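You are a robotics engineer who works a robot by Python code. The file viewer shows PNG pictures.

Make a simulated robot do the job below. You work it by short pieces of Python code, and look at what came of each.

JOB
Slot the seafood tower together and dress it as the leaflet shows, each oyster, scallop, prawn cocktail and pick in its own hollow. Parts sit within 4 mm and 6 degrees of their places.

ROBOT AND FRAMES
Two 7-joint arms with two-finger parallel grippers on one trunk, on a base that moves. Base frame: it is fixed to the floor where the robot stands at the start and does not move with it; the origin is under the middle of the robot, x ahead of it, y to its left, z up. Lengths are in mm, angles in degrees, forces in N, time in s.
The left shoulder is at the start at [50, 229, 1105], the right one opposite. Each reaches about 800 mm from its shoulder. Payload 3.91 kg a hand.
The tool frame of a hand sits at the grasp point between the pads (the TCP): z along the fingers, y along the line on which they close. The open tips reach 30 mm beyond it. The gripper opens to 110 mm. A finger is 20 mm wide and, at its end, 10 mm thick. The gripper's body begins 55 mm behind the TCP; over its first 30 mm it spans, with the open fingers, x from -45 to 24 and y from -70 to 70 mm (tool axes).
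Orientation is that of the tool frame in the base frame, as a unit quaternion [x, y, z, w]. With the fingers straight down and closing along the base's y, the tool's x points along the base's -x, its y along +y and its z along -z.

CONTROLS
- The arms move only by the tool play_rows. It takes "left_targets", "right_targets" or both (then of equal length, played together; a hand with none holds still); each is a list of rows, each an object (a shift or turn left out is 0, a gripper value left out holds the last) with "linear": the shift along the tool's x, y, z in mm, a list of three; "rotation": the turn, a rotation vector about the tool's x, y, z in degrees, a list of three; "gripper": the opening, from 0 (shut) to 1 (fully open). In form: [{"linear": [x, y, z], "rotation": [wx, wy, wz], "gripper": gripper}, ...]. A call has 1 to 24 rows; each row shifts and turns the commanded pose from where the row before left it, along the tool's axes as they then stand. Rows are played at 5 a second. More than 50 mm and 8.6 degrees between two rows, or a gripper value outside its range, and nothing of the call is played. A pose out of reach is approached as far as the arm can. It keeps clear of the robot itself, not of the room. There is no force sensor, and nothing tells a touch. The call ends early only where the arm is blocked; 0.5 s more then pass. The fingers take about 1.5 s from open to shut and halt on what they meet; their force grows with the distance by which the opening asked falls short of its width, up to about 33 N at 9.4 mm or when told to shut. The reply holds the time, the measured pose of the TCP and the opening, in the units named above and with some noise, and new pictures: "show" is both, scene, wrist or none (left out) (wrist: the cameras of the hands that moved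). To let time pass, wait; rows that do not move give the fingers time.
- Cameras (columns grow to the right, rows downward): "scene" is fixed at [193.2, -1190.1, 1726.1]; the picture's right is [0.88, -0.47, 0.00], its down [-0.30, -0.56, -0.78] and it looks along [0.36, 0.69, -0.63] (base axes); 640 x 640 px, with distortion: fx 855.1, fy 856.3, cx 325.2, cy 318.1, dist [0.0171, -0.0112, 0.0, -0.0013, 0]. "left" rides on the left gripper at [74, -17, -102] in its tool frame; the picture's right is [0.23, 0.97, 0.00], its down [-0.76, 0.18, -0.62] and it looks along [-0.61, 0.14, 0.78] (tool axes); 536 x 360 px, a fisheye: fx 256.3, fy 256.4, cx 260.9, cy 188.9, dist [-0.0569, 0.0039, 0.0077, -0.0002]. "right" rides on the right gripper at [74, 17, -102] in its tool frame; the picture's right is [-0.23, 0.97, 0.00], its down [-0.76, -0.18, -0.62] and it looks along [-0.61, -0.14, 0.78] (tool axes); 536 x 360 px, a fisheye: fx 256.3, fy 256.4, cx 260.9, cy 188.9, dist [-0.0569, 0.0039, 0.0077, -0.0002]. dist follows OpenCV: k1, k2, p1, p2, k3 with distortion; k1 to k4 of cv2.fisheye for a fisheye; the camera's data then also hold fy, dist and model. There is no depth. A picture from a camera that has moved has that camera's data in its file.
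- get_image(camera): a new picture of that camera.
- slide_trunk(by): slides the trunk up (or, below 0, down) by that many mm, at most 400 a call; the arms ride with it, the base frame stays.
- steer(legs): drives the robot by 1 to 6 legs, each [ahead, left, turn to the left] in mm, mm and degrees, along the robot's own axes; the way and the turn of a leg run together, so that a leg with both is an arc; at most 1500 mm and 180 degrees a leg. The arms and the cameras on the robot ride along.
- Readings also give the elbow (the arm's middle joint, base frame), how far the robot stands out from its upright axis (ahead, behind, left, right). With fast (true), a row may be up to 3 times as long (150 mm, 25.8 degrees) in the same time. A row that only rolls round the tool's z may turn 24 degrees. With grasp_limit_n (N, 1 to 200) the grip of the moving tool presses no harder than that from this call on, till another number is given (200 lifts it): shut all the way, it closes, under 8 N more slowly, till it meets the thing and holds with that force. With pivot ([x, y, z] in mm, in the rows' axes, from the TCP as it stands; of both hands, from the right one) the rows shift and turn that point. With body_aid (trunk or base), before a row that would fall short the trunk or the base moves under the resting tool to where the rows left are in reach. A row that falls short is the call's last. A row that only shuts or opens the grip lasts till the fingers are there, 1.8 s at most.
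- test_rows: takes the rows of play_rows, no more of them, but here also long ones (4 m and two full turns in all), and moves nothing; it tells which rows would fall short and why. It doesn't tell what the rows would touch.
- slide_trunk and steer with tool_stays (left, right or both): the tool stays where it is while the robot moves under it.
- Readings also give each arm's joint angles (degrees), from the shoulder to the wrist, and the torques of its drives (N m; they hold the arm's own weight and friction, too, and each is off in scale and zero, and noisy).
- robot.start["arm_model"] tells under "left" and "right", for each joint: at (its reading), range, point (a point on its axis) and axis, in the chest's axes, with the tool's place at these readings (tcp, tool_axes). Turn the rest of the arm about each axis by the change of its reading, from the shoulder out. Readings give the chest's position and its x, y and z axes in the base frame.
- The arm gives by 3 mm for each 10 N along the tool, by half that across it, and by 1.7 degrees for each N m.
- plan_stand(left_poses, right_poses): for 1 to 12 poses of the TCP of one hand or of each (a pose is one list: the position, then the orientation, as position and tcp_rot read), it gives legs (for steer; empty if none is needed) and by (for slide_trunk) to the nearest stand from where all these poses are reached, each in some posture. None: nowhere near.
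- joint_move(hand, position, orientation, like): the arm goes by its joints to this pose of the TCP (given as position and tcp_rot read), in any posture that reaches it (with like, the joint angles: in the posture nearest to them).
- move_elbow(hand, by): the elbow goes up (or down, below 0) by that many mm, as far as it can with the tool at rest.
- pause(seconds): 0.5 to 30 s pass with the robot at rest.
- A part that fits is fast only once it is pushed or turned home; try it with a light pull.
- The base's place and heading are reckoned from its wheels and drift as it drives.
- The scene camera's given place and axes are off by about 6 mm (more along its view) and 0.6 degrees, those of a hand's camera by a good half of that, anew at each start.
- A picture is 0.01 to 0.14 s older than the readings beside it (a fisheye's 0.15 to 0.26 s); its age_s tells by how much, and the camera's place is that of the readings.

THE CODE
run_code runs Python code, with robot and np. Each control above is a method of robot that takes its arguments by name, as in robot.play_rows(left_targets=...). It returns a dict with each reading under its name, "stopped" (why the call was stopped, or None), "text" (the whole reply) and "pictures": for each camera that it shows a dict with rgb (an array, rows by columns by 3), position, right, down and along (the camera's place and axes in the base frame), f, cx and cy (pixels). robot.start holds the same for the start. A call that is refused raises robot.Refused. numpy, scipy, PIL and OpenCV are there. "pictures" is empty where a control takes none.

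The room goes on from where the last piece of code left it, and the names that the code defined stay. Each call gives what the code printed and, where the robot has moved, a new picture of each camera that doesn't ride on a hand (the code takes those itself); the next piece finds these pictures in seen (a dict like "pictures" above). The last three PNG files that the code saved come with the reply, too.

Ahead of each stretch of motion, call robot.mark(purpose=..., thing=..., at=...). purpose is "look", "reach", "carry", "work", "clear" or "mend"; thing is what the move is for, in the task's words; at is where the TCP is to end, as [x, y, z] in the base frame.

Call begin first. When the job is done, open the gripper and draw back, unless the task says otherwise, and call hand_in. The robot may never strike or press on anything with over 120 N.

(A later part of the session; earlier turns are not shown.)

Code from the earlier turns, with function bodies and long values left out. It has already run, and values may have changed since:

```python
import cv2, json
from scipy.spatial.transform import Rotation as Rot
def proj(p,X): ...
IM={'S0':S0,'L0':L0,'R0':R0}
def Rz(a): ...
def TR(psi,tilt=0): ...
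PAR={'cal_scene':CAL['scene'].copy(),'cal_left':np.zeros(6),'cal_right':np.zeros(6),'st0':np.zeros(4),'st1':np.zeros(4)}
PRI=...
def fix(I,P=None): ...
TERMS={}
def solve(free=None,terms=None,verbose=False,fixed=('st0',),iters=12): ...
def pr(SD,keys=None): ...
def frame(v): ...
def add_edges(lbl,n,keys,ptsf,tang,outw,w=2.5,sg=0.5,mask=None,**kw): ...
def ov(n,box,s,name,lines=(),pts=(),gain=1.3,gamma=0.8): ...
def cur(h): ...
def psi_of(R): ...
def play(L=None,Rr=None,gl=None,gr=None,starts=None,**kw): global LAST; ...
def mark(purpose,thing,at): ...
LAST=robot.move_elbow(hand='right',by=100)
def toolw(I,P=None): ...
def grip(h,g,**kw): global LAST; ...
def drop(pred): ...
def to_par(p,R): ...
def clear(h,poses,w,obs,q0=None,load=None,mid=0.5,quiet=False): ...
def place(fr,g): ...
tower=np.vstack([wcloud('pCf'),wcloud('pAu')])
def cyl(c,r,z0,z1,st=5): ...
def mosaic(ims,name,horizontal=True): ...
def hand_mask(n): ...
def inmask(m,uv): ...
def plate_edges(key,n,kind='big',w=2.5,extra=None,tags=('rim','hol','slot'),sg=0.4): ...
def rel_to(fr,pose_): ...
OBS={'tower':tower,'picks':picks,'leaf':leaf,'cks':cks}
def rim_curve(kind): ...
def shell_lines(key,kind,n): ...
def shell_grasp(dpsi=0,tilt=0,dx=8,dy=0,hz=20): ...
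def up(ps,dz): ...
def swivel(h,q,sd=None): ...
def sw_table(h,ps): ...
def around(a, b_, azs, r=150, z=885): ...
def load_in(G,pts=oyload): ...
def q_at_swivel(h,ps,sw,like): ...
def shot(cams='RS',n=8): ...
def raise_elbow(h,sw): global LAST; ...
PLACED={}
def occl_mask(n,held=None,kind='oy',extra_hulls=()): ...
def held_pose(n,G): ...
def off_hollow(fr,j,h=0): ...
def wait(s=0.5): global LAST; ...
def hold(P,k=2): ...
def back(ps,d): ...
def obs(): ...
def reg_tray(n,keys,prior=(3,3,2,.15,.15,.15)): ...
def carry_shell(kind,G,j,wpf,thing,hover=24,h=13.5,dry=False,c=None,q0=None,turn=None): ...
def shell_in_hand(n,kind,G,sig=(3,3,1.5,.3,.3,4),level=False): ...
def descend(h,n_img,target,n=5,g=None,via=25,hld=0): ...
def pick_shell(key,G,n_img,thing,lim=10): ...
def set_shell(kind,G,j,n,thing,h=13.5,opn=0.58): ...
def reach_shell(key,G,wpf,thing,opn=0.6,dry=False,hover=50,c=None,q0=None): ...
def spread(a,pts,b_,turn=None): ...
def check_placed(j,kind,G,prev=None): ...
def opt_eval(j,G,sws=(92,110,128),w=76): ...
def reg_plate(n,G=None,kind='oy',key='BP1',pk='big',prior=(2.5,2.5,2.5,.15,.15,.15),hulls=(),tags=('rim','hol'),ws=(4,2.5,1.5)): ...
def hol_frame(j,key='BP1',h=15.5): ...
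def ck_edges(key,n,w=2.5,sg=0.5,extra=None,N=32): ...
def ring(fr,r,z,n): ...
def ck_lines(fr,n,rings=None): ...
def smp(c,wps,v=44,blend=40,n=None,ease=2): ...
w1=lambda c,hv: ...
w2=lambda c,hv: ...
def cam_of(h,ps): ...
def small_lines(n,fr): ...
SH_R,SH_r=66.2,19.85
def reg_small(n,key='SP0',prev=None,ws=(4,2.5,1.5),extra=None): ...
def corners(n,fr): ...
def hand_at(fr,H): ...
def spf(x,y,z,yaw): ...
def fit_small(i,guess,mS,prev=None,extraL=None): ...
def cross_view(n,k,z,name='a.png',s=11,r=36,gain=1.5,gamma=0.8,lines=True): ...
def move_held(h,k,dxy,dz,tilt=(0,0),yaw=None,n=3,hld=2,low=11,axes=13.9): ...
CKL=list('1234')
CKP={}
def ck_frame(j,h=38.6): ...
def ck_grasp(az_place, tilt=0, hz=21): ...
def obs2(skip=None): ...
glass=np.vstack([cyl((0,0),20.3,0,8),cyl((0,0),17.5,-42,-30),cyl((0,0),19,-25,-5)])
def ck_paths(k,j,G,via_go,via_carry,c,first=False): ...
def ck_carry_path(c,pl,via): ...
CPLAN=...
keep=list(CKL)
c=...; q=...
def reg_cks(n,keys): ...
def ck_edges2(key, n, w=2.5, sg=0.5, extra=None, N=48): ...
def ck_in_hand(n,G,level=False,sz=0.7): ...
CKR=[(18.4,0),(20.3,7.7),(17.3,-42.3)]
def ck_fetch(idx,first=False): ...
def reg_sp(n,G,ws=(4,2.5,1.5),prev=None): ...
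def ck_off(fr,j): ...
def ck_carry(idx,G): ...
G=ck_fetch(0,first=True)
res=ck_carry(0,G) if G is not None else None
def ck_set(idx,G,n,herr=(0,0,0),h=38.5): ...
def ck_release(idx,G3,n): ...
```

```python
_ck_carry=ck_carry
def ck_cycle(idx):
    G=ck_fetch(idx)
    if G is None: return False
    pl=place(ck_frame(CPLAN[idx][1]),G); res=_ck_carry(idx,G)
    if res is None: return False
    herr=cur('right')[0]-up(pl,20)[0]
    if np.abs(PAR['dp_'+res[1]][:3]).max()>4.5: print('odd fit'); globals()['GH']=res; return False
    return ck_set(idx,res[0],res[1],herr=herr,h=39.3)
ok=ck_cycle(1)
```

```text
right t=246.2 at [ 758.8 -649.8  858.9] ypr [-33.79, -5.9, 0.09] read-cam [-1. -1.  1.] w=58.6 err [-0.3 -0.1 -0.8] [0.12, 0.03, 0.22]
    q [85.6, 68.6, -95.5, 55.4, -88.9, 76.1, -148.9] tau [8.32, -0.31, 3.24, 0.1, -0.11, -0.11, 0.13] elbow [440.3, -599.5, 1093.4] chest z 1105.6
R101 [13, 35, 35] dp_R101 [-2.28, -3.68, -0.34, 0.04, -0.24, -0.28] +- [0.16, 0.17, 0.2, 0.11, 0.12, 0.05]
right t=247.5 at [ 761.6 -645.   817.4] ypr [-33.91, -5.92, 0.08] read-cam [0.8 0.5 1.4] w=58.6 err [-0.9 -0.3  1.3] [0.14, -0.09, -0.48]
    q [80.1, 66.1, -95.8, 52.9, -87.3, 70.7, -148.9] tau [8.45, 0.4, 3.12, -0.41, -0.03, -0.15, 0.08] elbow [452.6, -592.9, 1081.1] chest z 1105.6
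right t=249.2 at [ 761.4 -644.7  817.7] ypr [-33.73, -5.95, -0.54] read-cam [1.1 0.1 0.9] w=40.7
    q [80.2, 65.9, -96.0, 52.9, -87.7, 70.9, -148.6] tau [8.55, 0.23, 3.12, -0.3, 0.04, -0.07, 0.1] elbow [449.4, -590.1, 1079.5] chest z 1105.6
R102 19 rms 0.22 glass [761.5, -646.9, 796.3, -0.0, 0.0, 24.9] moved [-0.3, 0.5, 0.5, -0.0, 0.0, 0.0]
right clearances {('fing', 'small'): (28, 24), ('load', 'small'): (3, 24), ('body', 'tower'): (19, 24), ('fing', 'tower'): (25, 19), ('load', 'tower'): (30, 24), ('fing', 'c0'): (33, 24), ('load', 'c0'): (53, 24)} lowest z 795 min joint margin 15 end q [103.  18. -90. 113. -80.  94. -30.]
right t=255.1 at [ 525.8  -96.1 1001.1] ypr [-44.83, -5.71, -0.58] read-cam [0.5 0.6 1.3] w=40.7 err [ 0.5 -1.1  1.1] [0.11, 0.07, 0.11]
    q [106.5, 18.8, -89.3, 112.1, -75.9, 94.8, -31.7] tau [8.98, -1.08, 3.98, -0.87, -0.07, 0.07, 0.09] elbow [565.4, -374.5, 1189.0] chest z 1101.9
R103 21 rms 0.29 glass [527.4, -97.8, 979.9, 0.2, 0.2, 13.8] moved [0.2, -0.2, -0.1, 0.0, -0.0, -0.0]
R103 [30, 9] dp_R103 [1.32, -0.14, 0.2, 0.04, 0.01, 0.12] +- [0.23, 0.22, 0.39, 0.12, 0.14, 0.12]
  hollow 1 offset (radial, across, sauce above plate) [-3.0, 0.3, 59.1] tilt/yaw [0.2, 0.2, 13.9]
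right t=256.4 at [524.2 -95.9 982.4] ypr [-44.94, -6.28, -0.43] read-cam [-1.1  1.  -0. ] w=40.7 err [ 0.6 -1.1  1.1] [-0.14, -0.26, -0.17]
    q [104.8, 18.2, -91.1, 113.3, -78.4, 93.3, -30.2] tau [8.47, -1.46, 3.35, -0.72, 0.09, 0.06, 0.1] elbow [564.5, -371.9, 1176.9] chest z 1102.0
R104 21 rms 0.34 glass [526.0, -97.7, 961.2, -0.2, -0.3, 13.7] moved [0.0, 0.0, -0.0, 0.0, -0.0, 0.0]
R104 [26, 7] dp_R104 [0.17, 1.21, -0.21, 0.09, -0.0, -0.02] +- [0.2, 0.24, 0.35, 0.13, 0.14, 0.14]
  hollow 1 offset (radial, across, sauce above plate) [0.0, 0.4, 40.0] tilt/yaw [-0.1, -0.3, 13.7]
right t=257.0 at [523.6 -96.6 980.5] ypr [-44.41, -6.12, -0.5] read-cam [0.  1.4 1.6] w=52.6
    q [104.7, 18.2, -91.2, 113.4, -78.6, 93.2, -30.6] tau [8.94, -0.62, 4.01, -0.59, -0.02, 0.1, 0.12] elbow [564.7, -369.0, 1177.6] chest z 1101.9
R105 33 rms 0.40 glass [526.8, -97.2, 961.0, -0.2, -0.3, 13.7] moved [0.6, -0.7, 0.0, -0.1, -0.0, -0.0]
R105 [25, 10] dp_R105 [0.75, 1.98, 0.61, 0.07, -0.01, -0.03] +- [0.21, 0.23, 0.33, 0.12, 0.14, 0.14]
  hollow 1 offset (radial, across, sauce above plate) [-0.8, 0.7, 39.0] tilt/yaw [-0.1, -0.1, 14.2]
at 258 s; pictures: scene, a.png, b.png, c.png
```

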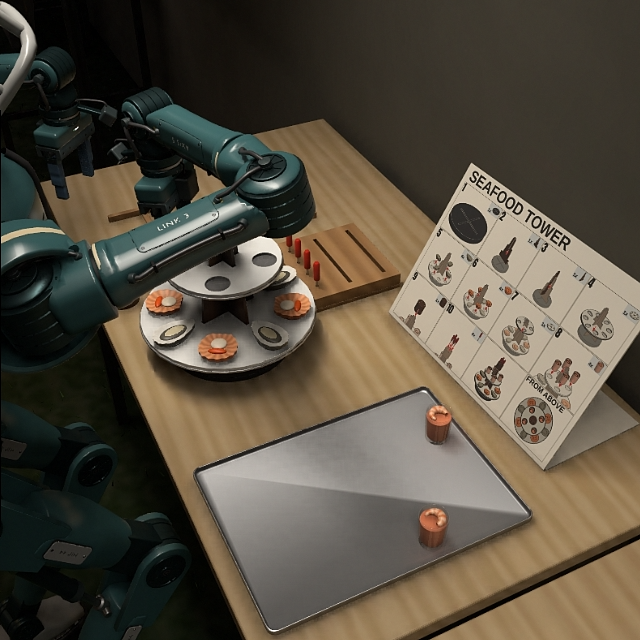

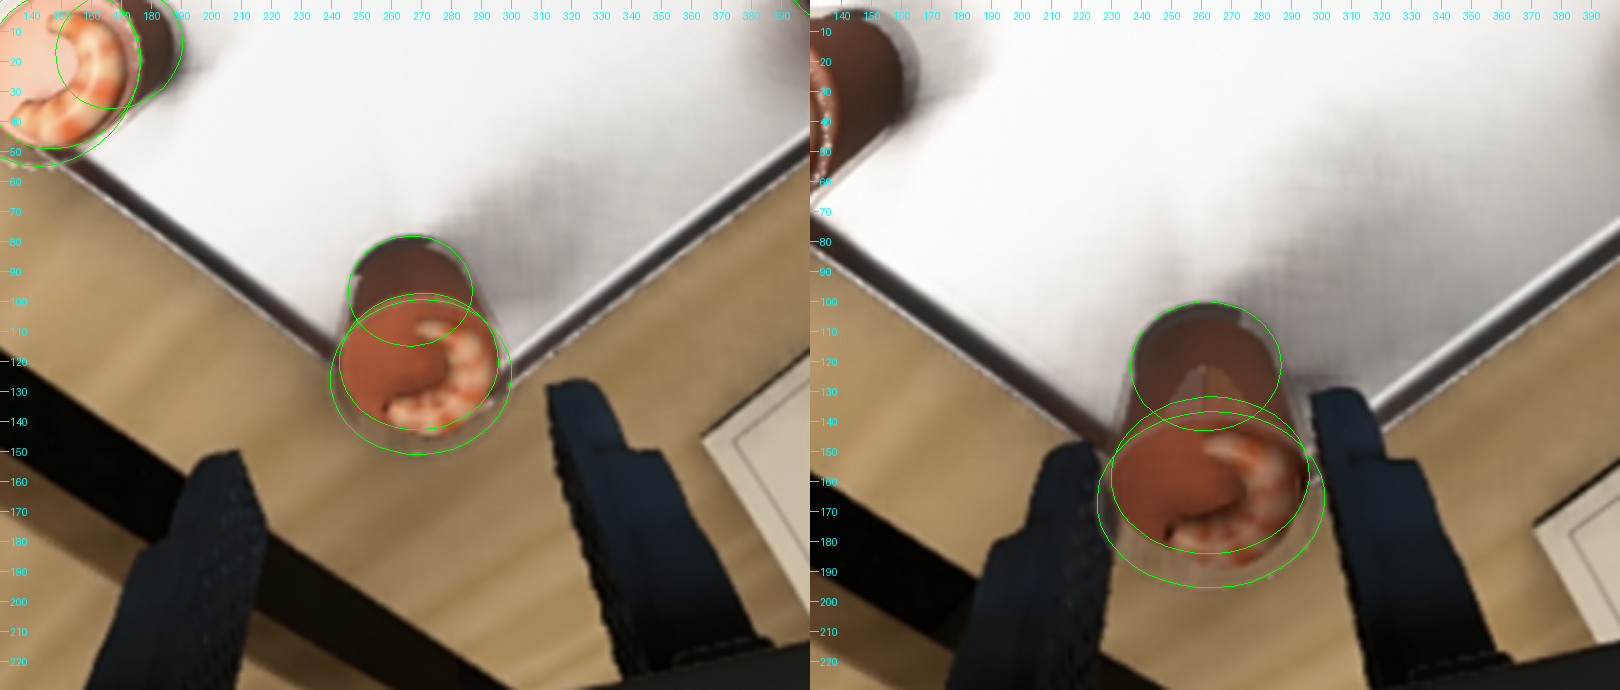

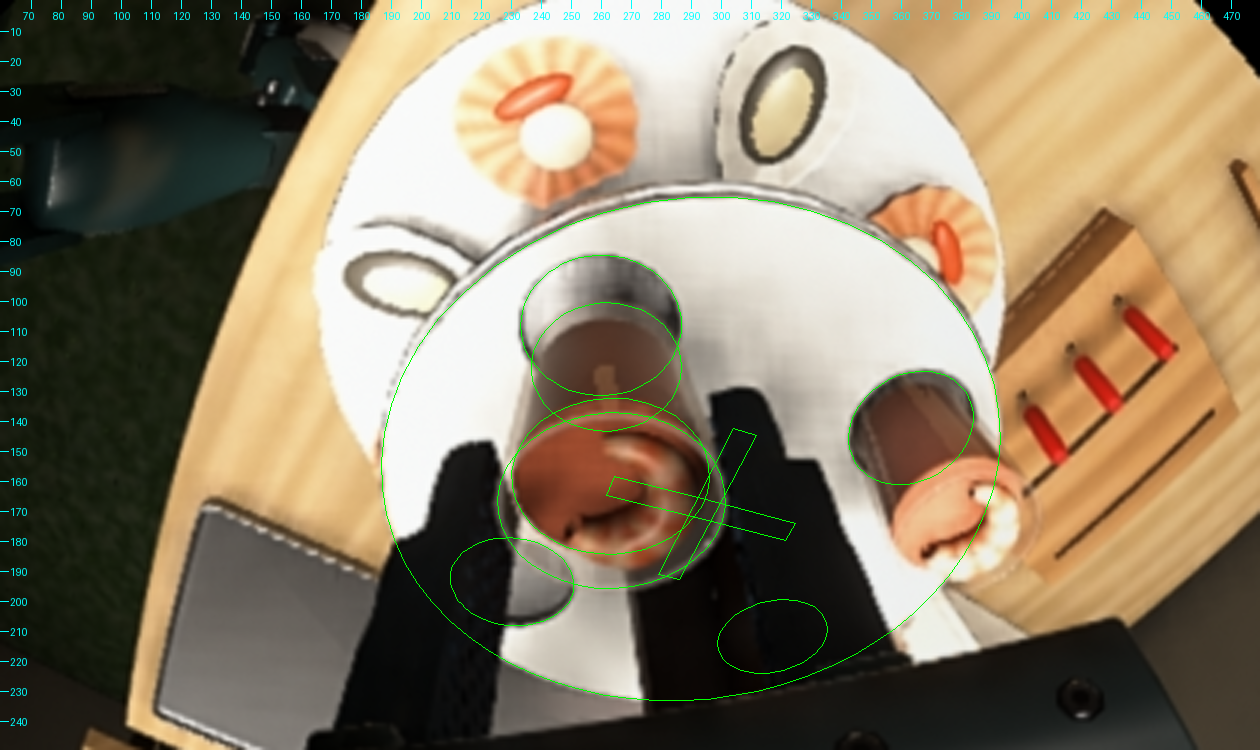

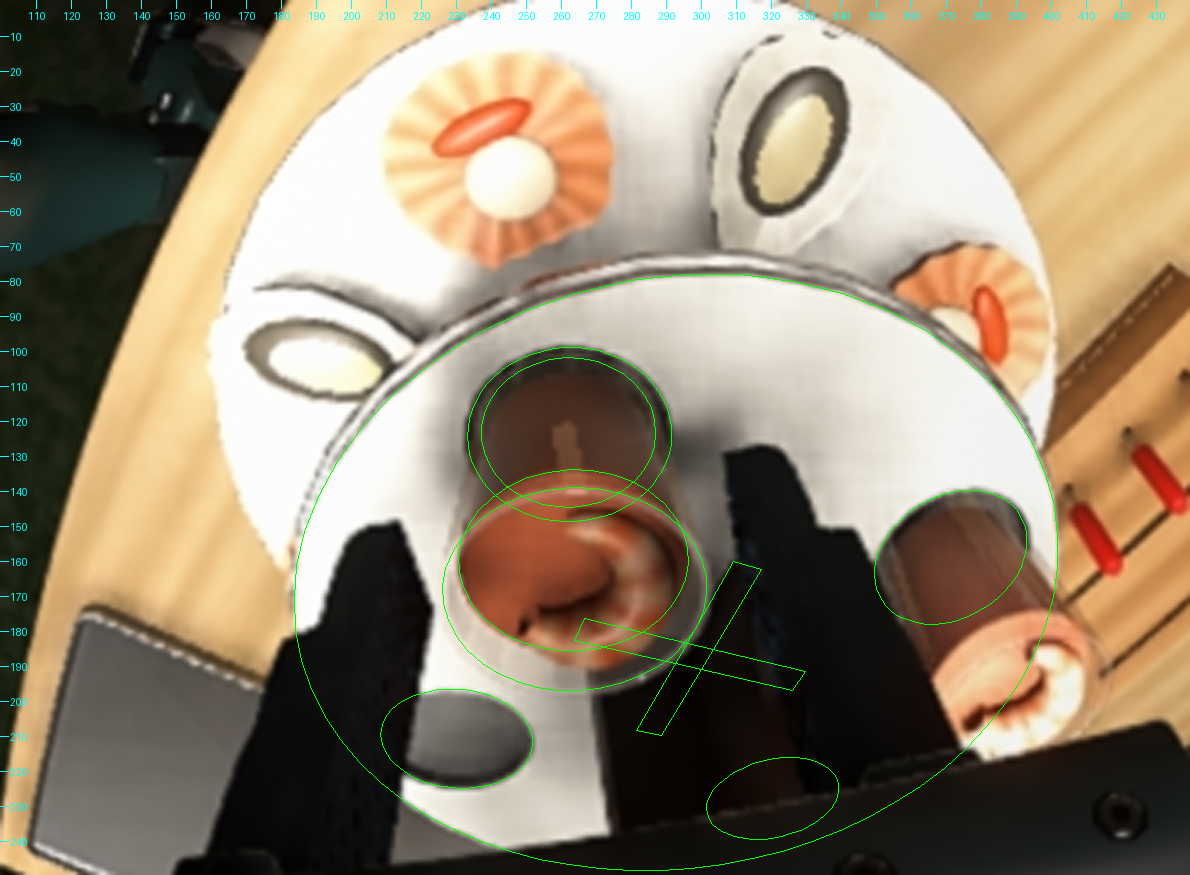

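```python
k,j,G,vg,vc=CPLAN[2]; pk,pl,P1=ck_paths(k,j,G,vg,vc,cur('right')); qs,bb=clear('right',P1+[pk],58,obs2(k),mid=0)
if min(v[0] for kk,v in bb.items())>=6: ok=ck_cycle(2)
```

```text
right clearances {('fing', 'tower'): (28, 3), ('fing', 'small'): (43, 0), ('fing', 'c0'): (37, 0), ('fing', 'c1'): (6, 0), ('body', 'tower'): (31, 0)} lowest z 785 min joint margin 15 end q [  88.   85. -106.   79.  -87.   72.  -54.]
right t=261.6 at [ 652.7 -642.3  859.1] ypr [-122.22, 0.22, 0.11] read-cam [-2.  -0.3  1.8] w=58.7 err [-0.9  1.4 -0.7] [0.13, -0.21, -0.22]
    q [86.9, 87.9, -96.5, 82.6, -88.7, 80.2, -53.0] tau [5.13, -1.25, 4.19, 0.3, -0.03, -0.12, 0.14] elbow [345.3, -645.2, 1098.4] chest z 1104.3
R106 [0, 40] dp_R106 [-3.64, -2.91, -0.22, 0.01, -0.01, -0.0] +- [0.23, 0.22, 0.56, 0.15, 0.15, 0.15]
right t=262.8 at [ 655.8 -640.7  817.5] ypr [-121.66, 0.29, 0.11] read-cam [1.2 1.1 0.7] w=58.7 err [-2.6 -0.9  1.6] [0.2, -0.1, 0.04]
    q [81.8, 84.9, -98.9, 79.6, -87.4, 72.9, -53.8] tau [5.59, 0.18, 3.93, 0.08, 0.07, -0.07, 0.09] elbow [363.7, -638.9, 1090.7] chest z 1104.3
right t=264.4 at [ 655.7 -640.7  817.6] ypr [-121.66, 0.3, 0.13] read-cam [1.2 1.1 0.7] w=41.1
    q [81.8, 85.0, -98.9, 79.6, -87.4, 72.9, -53.8] tau [5.61, -0.02, 3.92, -0.03, 0.09, 0.02, 0.09] elbow [360.8, -637.7, 1095.0] chest z 1104.3
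R107 25 rms 0.47 glass [654.3, -641.9, 796.3, -0.1, 0.1, 13.0] moved [-0.2, -0.1, 0.5, -0.1, 0.1, 0.0]
right clearances {('load', 'small'): (3, 19), ('fing', 'tower'): (38, 19), ('fing', 'c1'): (39, 19), ('load', 'tower'): (30, 19), ('fing', 'small'): (29, 19), ('body', 'tower'): (34, 19), ('load', 'c1'): (52, 19), ('cam', 'tower'): (45, 19)} lowest z 796 min joint margin 16 end q [ 99.  40. -86. 122. -79.  94.  34.]
right t=268.7 at [ 548.1 -186.6  999.1] ypr [-121.38, -0.03, -0.1] read-cam [1.2 0.1 1.4] w=41.1 err [-1.   0.3 -0.9] [-0.22, 0.28, -0.38]
    q [101.8, 39.6, -85.7, 121.0, -75.9, 95.4, 33.8] tau [8.63, -1.32, 4.12, -0.55, 0.03, -0.03, 0.07] elbow [537.1, -481.0, 1159.2] chest z 1104.6
R108 16 rms 0.56 glass [548.3, -187.3, 978.0, -0.1, 0.6, 13.3] moved [0.3, -0.1, 0.1, -0.0, 0.1, -0.0]
  big ('edge', 'SP2hol', 'R108') 1.8
R108 [21, 18] dp_R108 [1.94, -1.02, 0.36, 0.03, 0.06, 0.13] +- [0.27, 0.29, 0.24, 0.13, 0.14, 0.12]
  hollow 2 offset (radial, across, sauce above plate) [0.5, 1.8, 57.4] tilt/yaw [-0.1, 0.6, 13.5]
right t=270.0 at [ 548.8 -185.1  981.5] ypr [-120.47, 0.61, 0.32] read-cam [-1.1  1.   0.4] w=41.1 err [2.6 0.1 0.5] [0.1, -0.09, 0.37]
    q [99.9, 39.6, -86.9, 122.2, -79.2, 93.6, 33.8] tau [7.84, -1.53, 3.26, -0.53, 0.09, -0.19, 0.08] elbow [537.6, -481.1, 1146.9] chest z 1104.7
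R109 17 rms 0.41 glass [548.9, -185.8, 960.3, 0.0, -0.1, 14.2] moved [-0.3, -0.1, -0.1, -0.0, 0.0, -0.0]
R109 [21, 12] dp_R109 [1.35, 0.23, -0.07, 0.04, 0.12, 0.06] +- [0.24, 0.33, 0.22, 0.14, 0.13, 0.13]
  hollow 2 offset (radial, across, sauce above plate) [-1.9, 0.4, 39.3] tilt/yaw [0.1, -0.0, 14.3]
not letting go
at 270 s; pictures: scene, a.png, b.png, c.png
```

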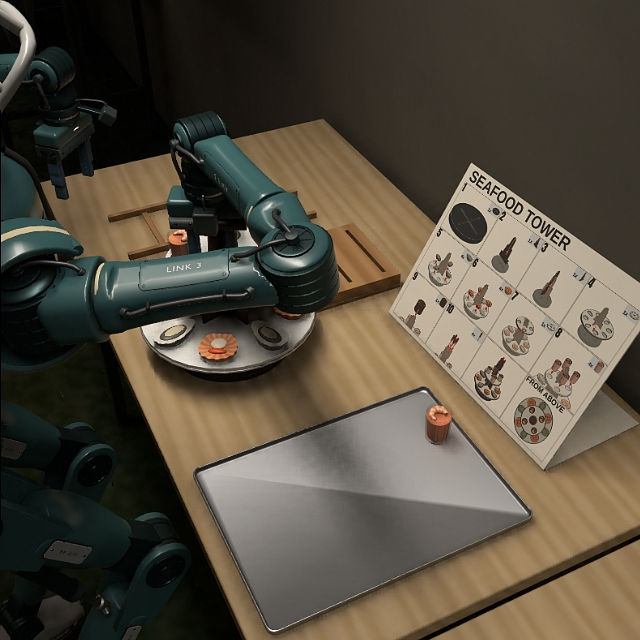

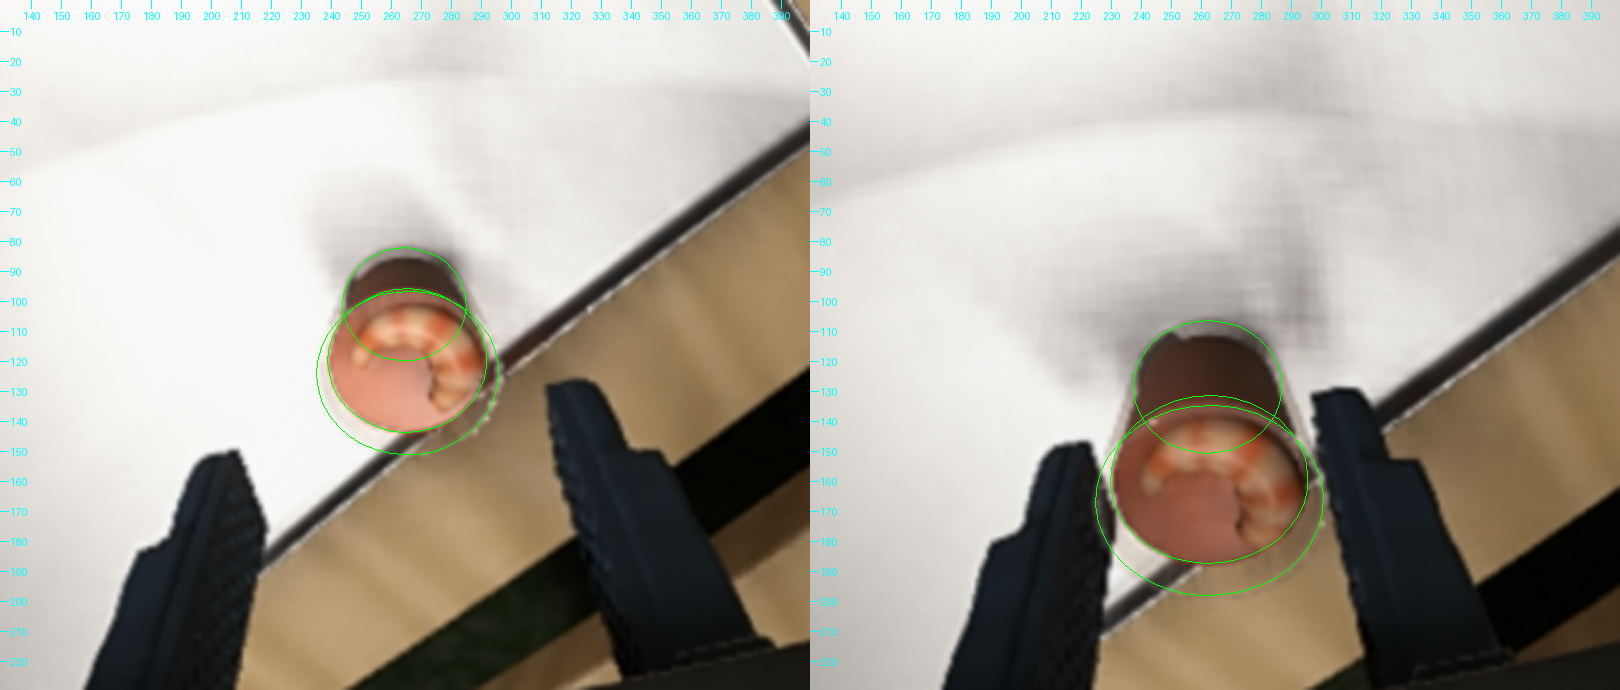

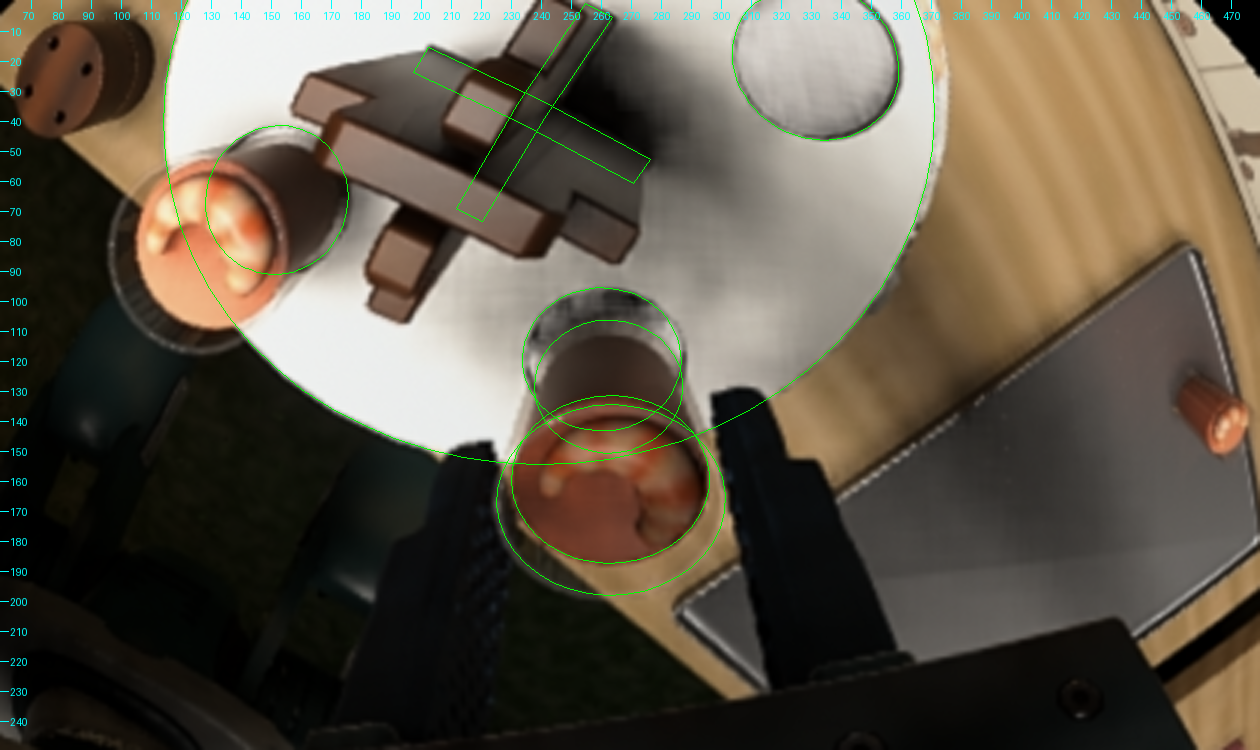

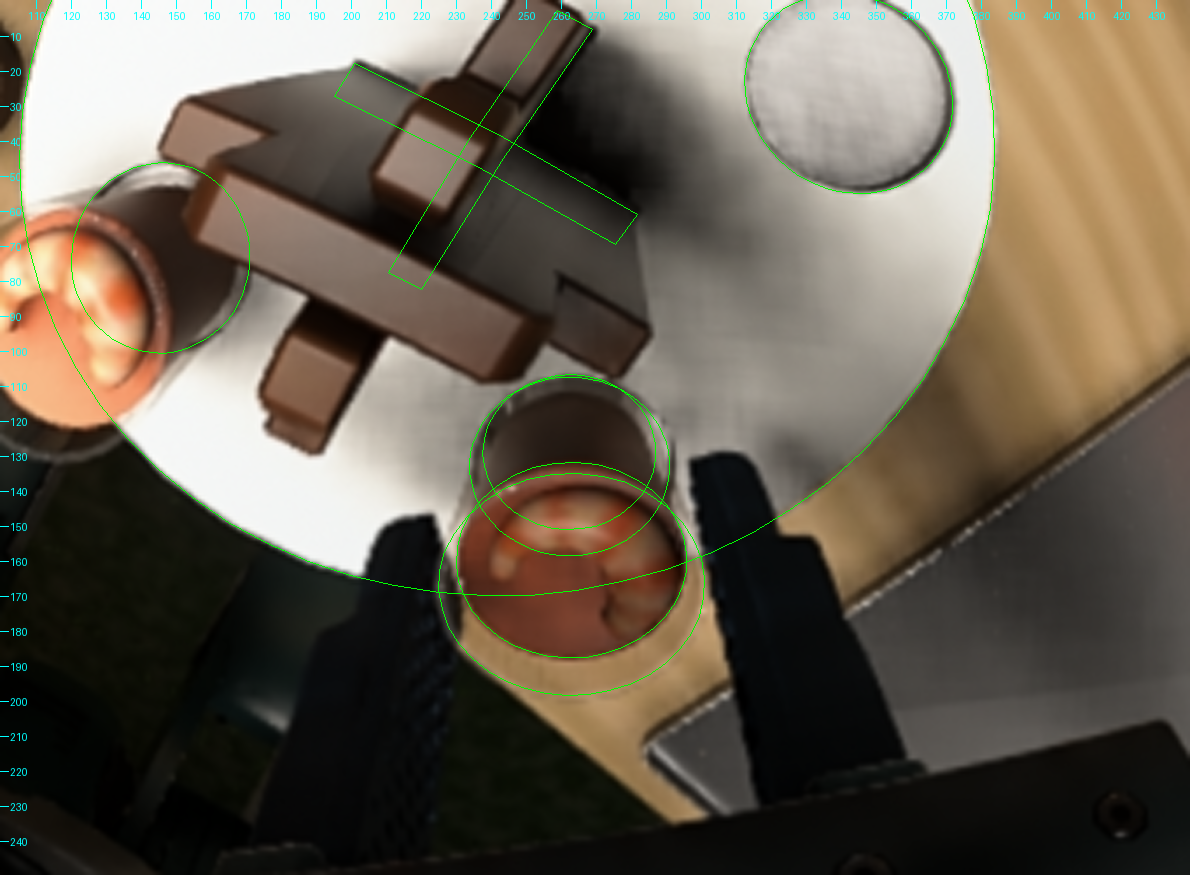

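```python
import inspect
G3,n=GH
ck_release(2,G3,n)
k,j,G,vg,vc=CPLAN[3]; c=cur('right'); pk,pl,P1=ck_paths(k,j,G,vg,vc,c)
clear('right',P1,58,obs2(k),mid=0)
```

```text
right t=270.6 at [ 548.7 -183.5  980.5] ypr [-120.4, 0.56, 0.37] read-cam [-0.9 -0.5  1.3] w=52.8
    q [99.8, 39.7, -86.9, 122.2, -79.3, 93.5, 33.8] tau [8.51, -1.27, 3.72, -0.38, 0.04, 0.06, 0.12] elbow [537.6, -481.1, 1146.9] chest z 1104.6
R110 29 rms 0.40 glass [550.4, -185.9, 961.3, 0.1, 0.1, 14.3] moved [0.2, -0.3, 1.0, -0.0, 0.1, 0.0]
R110 [20, 13] dp_R110 [1.37, -1.04, -0.21, 0.1, 0.12, -0.02] +- [0.24, 0.32, 0.22, 0.14, 0.13, 0.13]
  hollow 2 offset (radial, across, sauce above plate) [-1.8, 0.5, 39.2] tilt/yaw [0.0, 0.1, 14.3]
right clearances {('fing', 'tower'): (36, 0), ('fing', 'small'): (43, 0), ('fing', 'c1'): (38, 0), ('fing', 'c2'): (6, 0), ('body', 'tower'): (38, 0), ('cam', 'tower'): (60, 0)} lowest z 829 min joint margin 13 end q [ 86.  56. -94.  67. -92.  88. -28.]
at 271 s; pictures: scene, c.png
```

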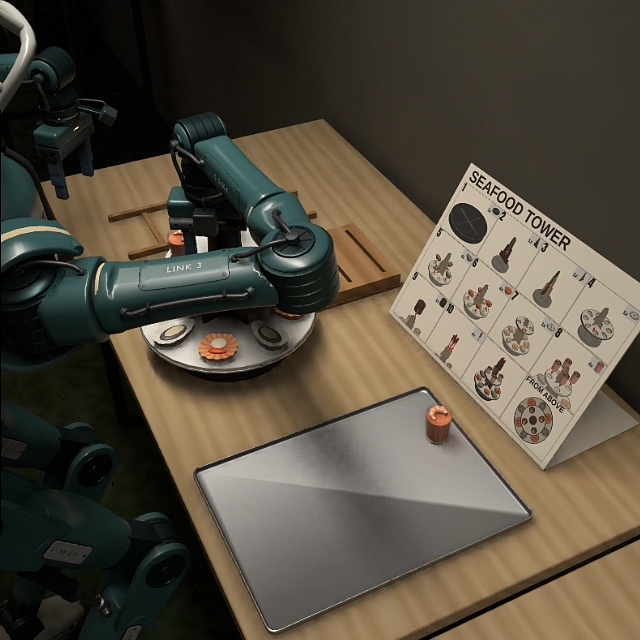

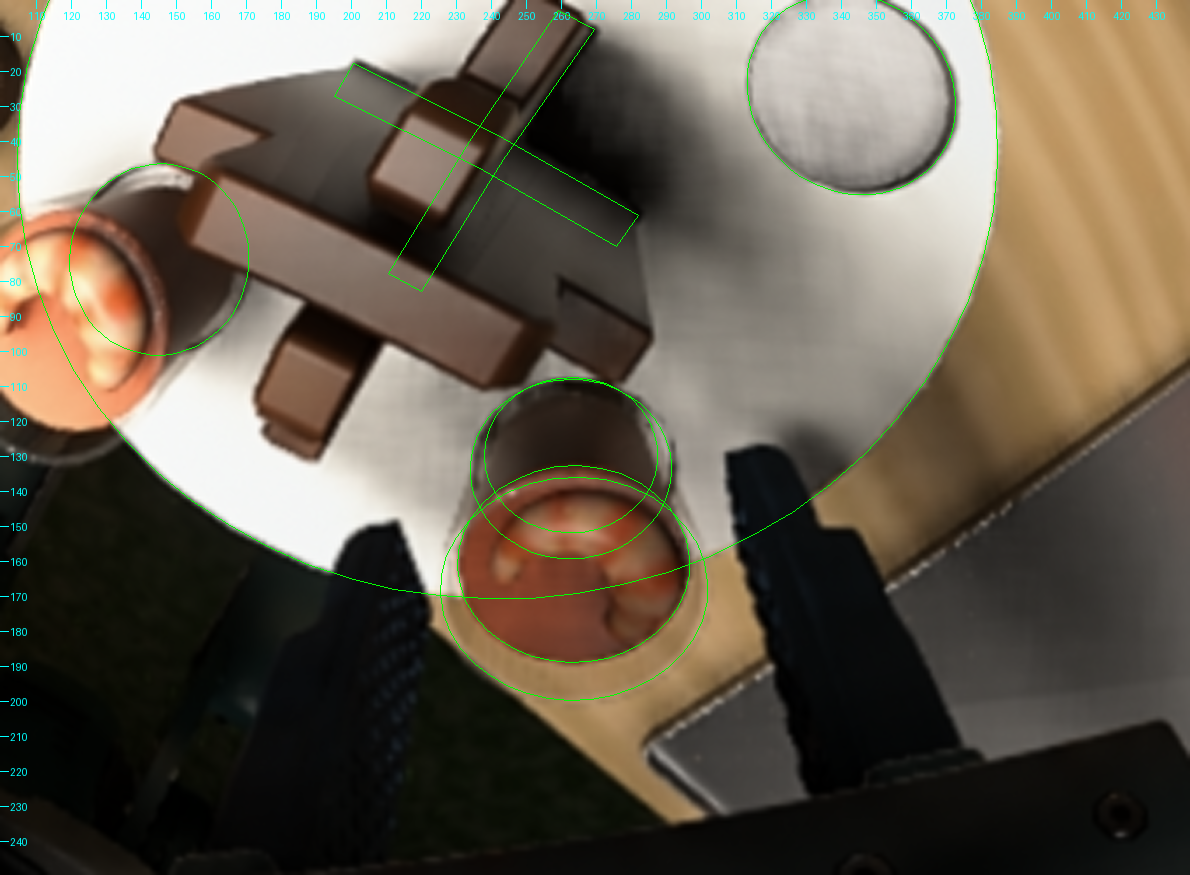

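```python
ok=ck_cycle(3); print(ok)
```

```text
right t=274.4 at [ 769.1 -488.1  859.4] ypr [-131.09, -5.91, -0.13] read-cam [-0.3  0.7  0.5] w=58.1 err [ 0.7  0.5 -0.3] [0.15, 0.04, -0.11]
    q [84.2, 56.3, -92.1, 66.5, -92.9, 87.7, -28.1] tau [10.49, -0.37, 3.75, 0.33, -0.07, 0.06, 0.14] elbow [489.9, -555.1, 1088.8] chest z 1107.5
R111 [26] dp_R111 [-1.06, -2.71, -3.03, -0.0, -0.0, 0.0] +- [0.35, 0.29, 0.58, 0.15, 0.15, 0.15]
right t=275.7 at [ 769.  -486.9  817. ] ypr [-130.67, -5.83, -0.09] read-cam [ 0.9 -1.   1.3] w=58.1 err [-1.3 -2.3 -1.9] [0.15, 0.1, 0.03]
    q [79.7, 54.8, -92.6, 64.5, -93.4, 82.6, -28.8] tau [10.42, -0.09, 3.6, 0.38, 0.01, 0.17, 0.12] elbow [494.8, -548.5, 1070.8] chest z 1107.5
right t=277.1 at [ 769.1 -486.9  817.1] ypr [-130.67, -5.82, -0.05] read-cam [ 0.8 -0.9  1.4] w=41.4
    q [79.8, 54.8, -92.6, 64.5, -93.5, 82.6, -28.8] tau [10.2, -0.04, 3.59, 0.38, -0.02, 0.05, 0.11] elbow [494.8, -548.5, 1070.8] chest z 1107.5
R112 14 rms 0.38 glass [768.0, -488.7, 795.6, 0.0, 0.0, 94.0] moved [1.2, 1.1, 0.5, 0.0, 0.0, 0.0]
right clearances {('load', 'small'): (4, 17), ('fing', 'small'): (28, 17), ('fing', 'tower'): (35, 17), ('fing', 'c0'): (40, 17), ('fing', 'c2'): (39, 17), ('body', 'tower'): (20, 17), ('load', 'tower'): (29, 17), ('load', 'c2'): (51, 17), ('load', 'c0'): (53, 17)} lowest z 795 min joint margin 13 end q [ 96.  34. -86.  98. -79.  94. 106.]
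right t=281.0 at [ 641.4 -161.2 1000.2] ypr [149.28, -5.69, 0.27] read-cam [-0.8 -0.8  0.3] w=41.3 err [1.1 3.4 0.4] [-0.44, 0.01, 0.31]
    q [98.5, 33.1, -86.6, 96.7, -76.3, 95.9, 105.9] tau [11.02, -1.15, 4.52, -0.56, 0.21, 0.01, 0.06] elbow [553.3, -446.0, 1148.9] chest z 1107.8
R113 14 rms 0.57 glass [640.9, -161.0, 978.9, -0.4, 0.3, 14.0] moved [-0.2, 0.9, 0.1, -0.0, 0.0, -0.0]
  big ('edge', 'SP2hol', 'R113') 1.8
R113 [28, 7] dp_R113 [0.79, -1.17, -0.92, -0.04, -0.01, 0.16] +- [0.23, 0.25, 0.42, 0.14, 0.14, 0.13]
  hollow 3 offset (radial, across, sauce above plate) [0.5, 2.9, 57.1] tilt/yaw [-0.5, 0.3, 14.2]
right t=282.3 at [ 639.7 -164.7  981.7] ypr [148.78, -5.65, -0.24] read-cam [-0.3  1.4  1.7] w=41.3 err [-0.2 -2.7 -0.6] [-0.14, -0.07, -0.37]
    q [96.8, 34.2, -87.3, 98.5, -78.0, 93.7, 106.6] tau [10.04, -1.31, 3.8, 0.1, 0.24, 0.08, 0.12] elbow [555.4, -452.1, 1138.6] chest z 1107.9
R114 14 rms 0.21 glass [639.1, -164.5, 960.4, -0.1, -0.0, 13.5] moved [-0.1, -0.0, 0.0, 0.0, 0.0, -0.0]
  big ('edge', 'SP2hol', 'R114') [-3.]
R114 [27, 1] dp_R114 [0.78, -0.09, -0.19, -0.04, 0.0, -0.03] +- [0.21, 0.24, 0.35, 0.14, 0.14, 0.15]
  hollow 3 offset (radial, across, sauce above plate) [0.2, -0.1, 39.4] tilt/yaw [-0.2, -0.0, 13.4]
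right t=282.9 at [ 638.3 -165.6  980.9] ypr [148.89, -5.72, -0.78] read-cam [-0.3  2.1  0.7] w=53.2
    q [96.6, 34.5, -87.3, 98.9, -78.3, 93.2, 106.7] tau [10.28, -1.14, 4.24, -0.09, 0.15, 0.0, 0.1] elbow [552.0, -455.7, 1138.3] chest z 1107.8
R115 25 rms 0.29 glass [639.5, -164.3, 960.4, -0.2, 0.0, 13.4] moved [-0.4, 0.3, 0.1, 0.0, 0.1, -0.0]
R115 [26, 0] dp_R115 [2.01, 0.68, -0.88, -0.05, 0.0, -0.01] +- [0.21, 0.24, 0.37, 0.14, 0.14, 0.15]
  hollow 3 offset (radial, across, sauce above plate) [-0.3, -0.2, 38.3] tilt/yaw [0.3, -0.3, 13.5]
True
at 283 s; pictures: scene, a.png, b.png, c.png
```

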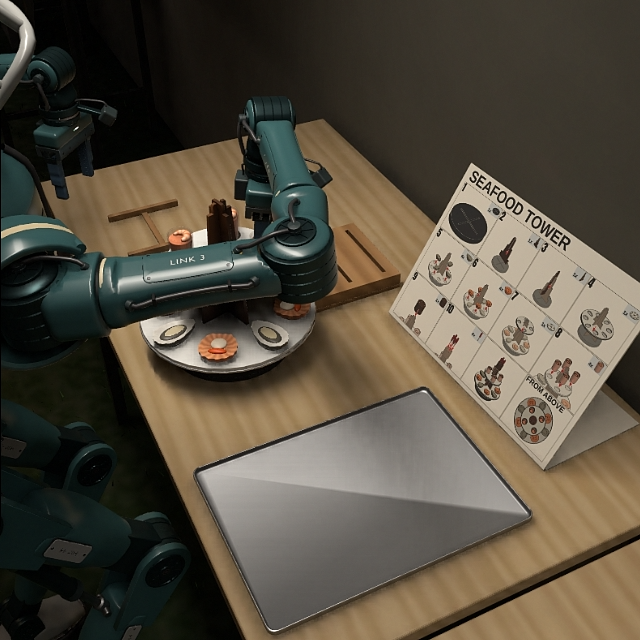

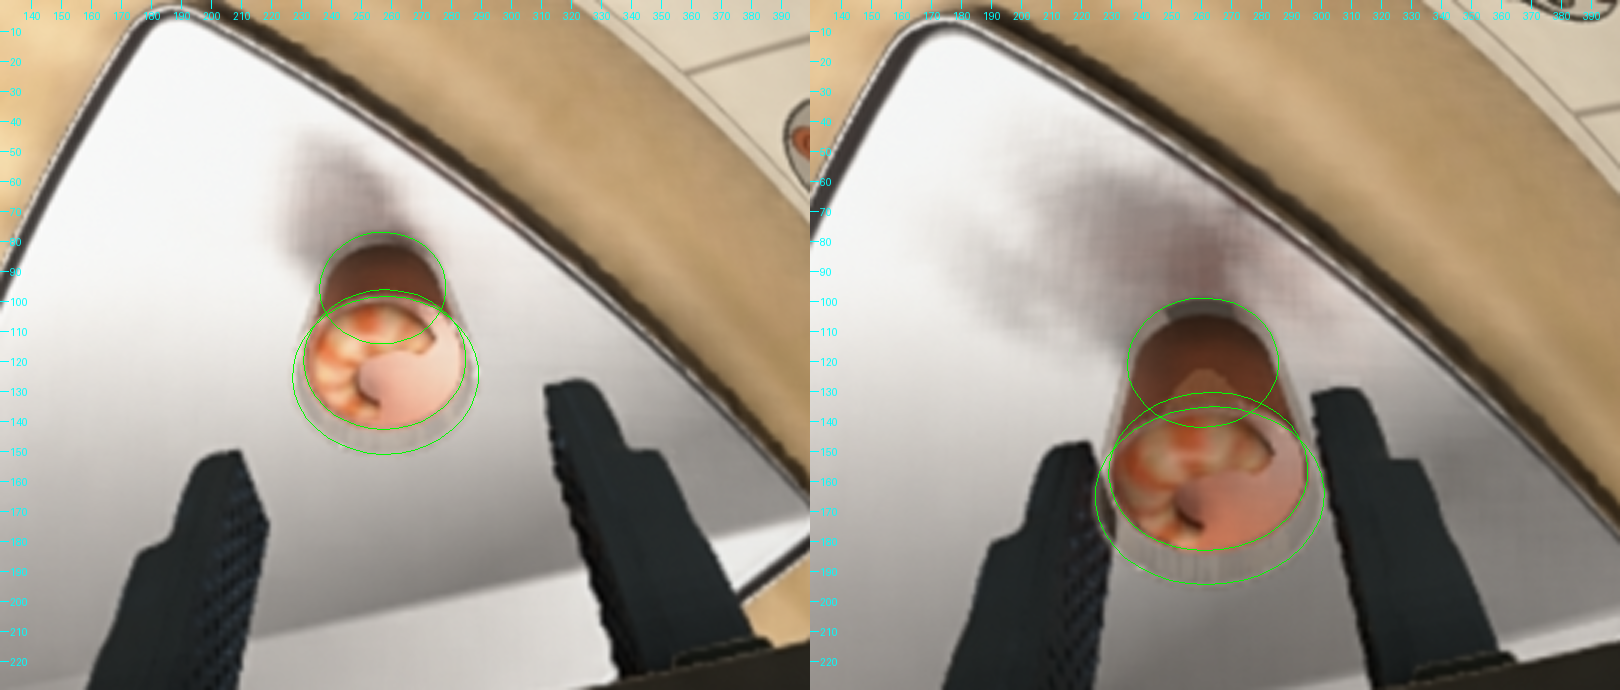

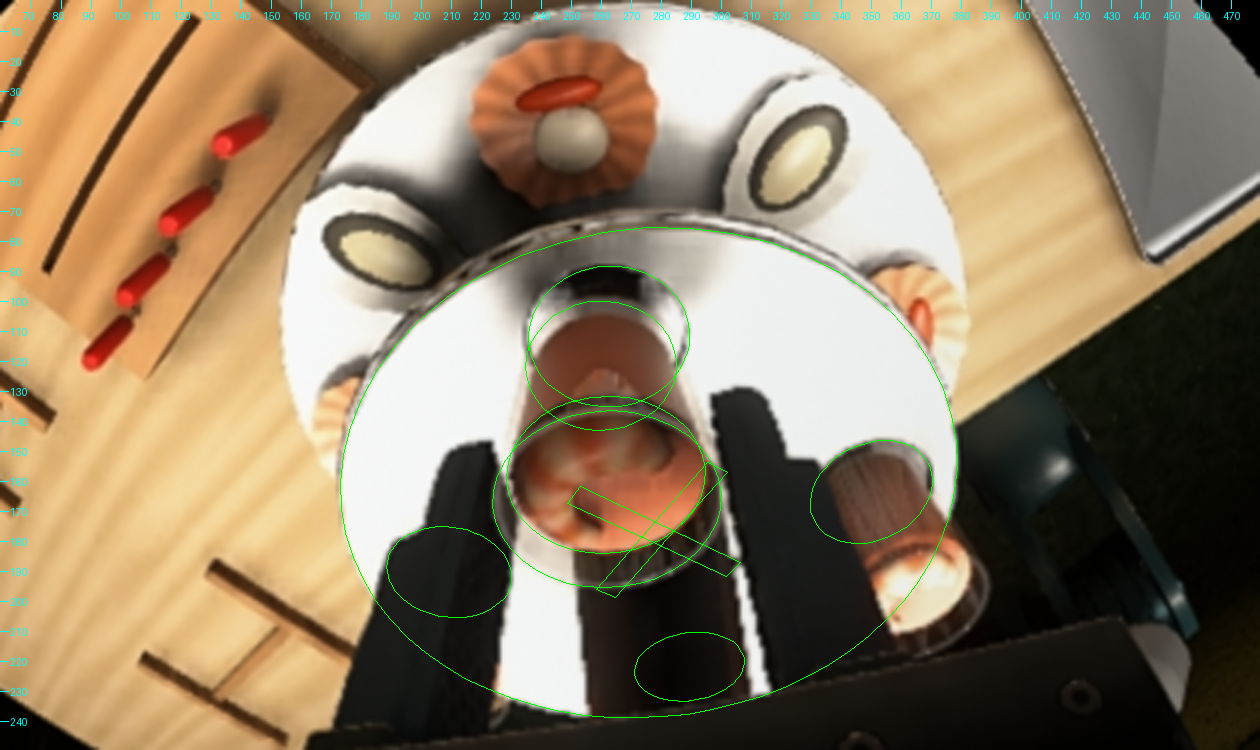

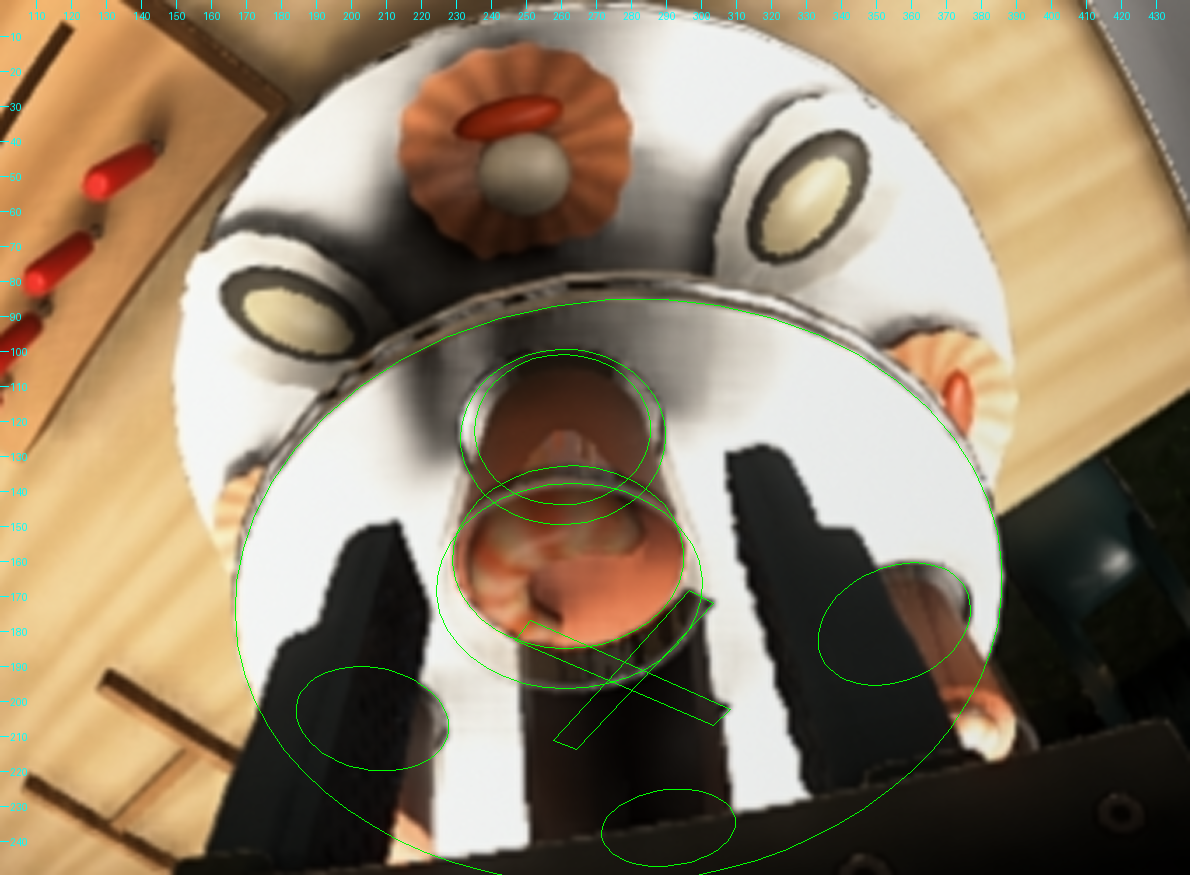

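```python
capc=np.array([454.8,69.4,794.4])
L=[]
for n,I in IM.items():
    if I['cam']=='scene': continue
    try:
        F=fix(I)
    except Exception as e: continue
    c=(capc-F['position'])@F['R']
    if c[2]<=0: continue
    uv=proj(F,capc)[0]
    if 10<uv[0]<526 and 10<uv[1]<260: L.append((round(np.linalg.norm(c)),n,uv.round().tolist(),(F['position']-capc).round().tolist()))
for l in sorted(L)[:25]: print(l)
print([n for n in IM if n[0]=='S'][:10])
```

```text
(182, 'R49', [107.0, 18.0], [98.0, -14.0, 153.0])
(183, 'R48', [108.0, 18.0], [98.0, -14.0, 154.0])
(187, 'R46', [113.0, 18.0], [97.0, -13.0, 159.0])
(187, 'R47', [113.0, 18.0], [97.0, -13.0, 159.0])
(253, 'R45', [152.0, 13.0], [99.0, -17.0, 232.0])
(283, 'R31', [269.0, 196.0], [89.0, 90.0, 253.0])
(284, 'R63', [492.0, 140.0], [-61.0, -229.0, 157.0])
(284, 'R64', [492.0, 140.0], [-62.0, -228.0, 157.0])
(295, 'R62', [480.0, 130.0], [-61.0, -228.0, 177.0])
(351, 'R80', [229.0, 225.0], [301.0, -137.0, 119.0])
(352, 'R79', [228.0, 226.0], [301.0, -138.0, 118.0])
(353, 'R78', [230.0, 224.0], [303.0, -136.0, 120.0])
(358, 'R77', [225.0, 213.0], [301.0, -136.0, 136.0])
(375, 'R100', [110.0, 131.0], [235.0, -92.0, 277.0])
(376, 'R99', [110.0, 130.0], [235.0, -92.0, 278.0])
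(378, 'R110', [72.0, 27.0], [147.0, -199.0, 286.0])
(379, 'R109', [72.0, 27.0], [147.0, -200.0, 287.0])
(381, 'R69', [451.0, 251.0], [16.0, -348.0, 154.0])
(382, 'R68', [451.0, 251.0], [16.0, -348.0, 156.0])
(390, 'L29', [17.0, 68.0], [134.0, 352.0, 101.0])
(391, 'R67', [449.0, 233.0], [17.0, -347.0, 178.0])
(391, 'R98', [116.0, 125.0], [240.0, -94.0, 294.0])
(392, 'L30', [26.0, 65.0], [131.0, 351.0, 117.0])
(394, 'L28', [20.0, 68.0], [136.0, 355.0, 102.0])
(394, 'R108', [78.0, 26.0], [149.0, -202.0, 304.0])
['S0', 'S1', 'S3', 'S4', 'S6', 'S7', 'S8', 'S9', 'S10', 'S11']
at 283 s; pictures: none, as the robot has not moved
```

```python
ims=[]
for n in ['R49','R45','R31','R63']:
    uv=proj(fix(IM[n]),capc-[0,0,20])[0]; x,y=int(uv[0]),int(uv[1]); x0=min(max(x-50,0),436); y0=max(y-50,0)
    ims.append(ov(n,(x0,y0,x0+100,y0+100),4.5,'a.png',gain=2.0,gamma=0.7))
mosaic(ims,'a.png')
i=shot('S',16)
ov('S%d'%i,(385,270,525,420),9,'b.png',gain=1.1,gamma=0.9)
# best close view of leaflet among hand pictures
lc=np.array([875,-300,790.]); L=[]
for n,I in IM.items():
    if I['cam']=='scene': continue
    try: F=fix(I)
    except Exception as e: continue
    c=(lc-F['position'])@F['R']
    if c[2]<=0: continue
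    uv=proj(F,lc)[0]
    if 10<uv[0]<526 and 10<uv[1]<260: L.append((round(np.linalg.norm(c)),n,uv.round().tolist(),(F['position']-lc).round().tolist()))
for l in sorted(L)[:12]: print(l)
```

```text
(325, 'R53', [495.0, 222.0], [-254.0, 92.0, 179.0])
(325, 'R54', [495.0, 221.0], [-254.0, 92.0, 179.0])
(340, 'R52', [492.0, 209.0], [-259.0, 87.0, 202.0])
(397, 'R40', [491.0, 62.0], [-301.0, 64.0, 250.0])
(406, 'R39', [483.0, 62.0], [-300.0, 66.0, 266.0])
(407, 'R25', [444.0, 154.0], [-236.0, 23.0, 331.0])
(434, 'R109', [480.0, 26.0], [-273.0, 170.0, 291.0])
(434, 'R110', [481.0, 26.0], [-274.0, 170.0, 290.0])
(436, 'R100', [484.0, 45.0], [-185.0, 278.0, 281.0])
(437, 'R99', [484.0, 44.0], [-185.0, 278.0, 283.0])
(443, 'R67', [81.0, 256.0], [-403.0, 22.0, 182.0])
(444, 'R108', [473.0, 19.0], [-272.0, 167.0, 308.0])
at 283 s; pictures: a.png, b.png
```

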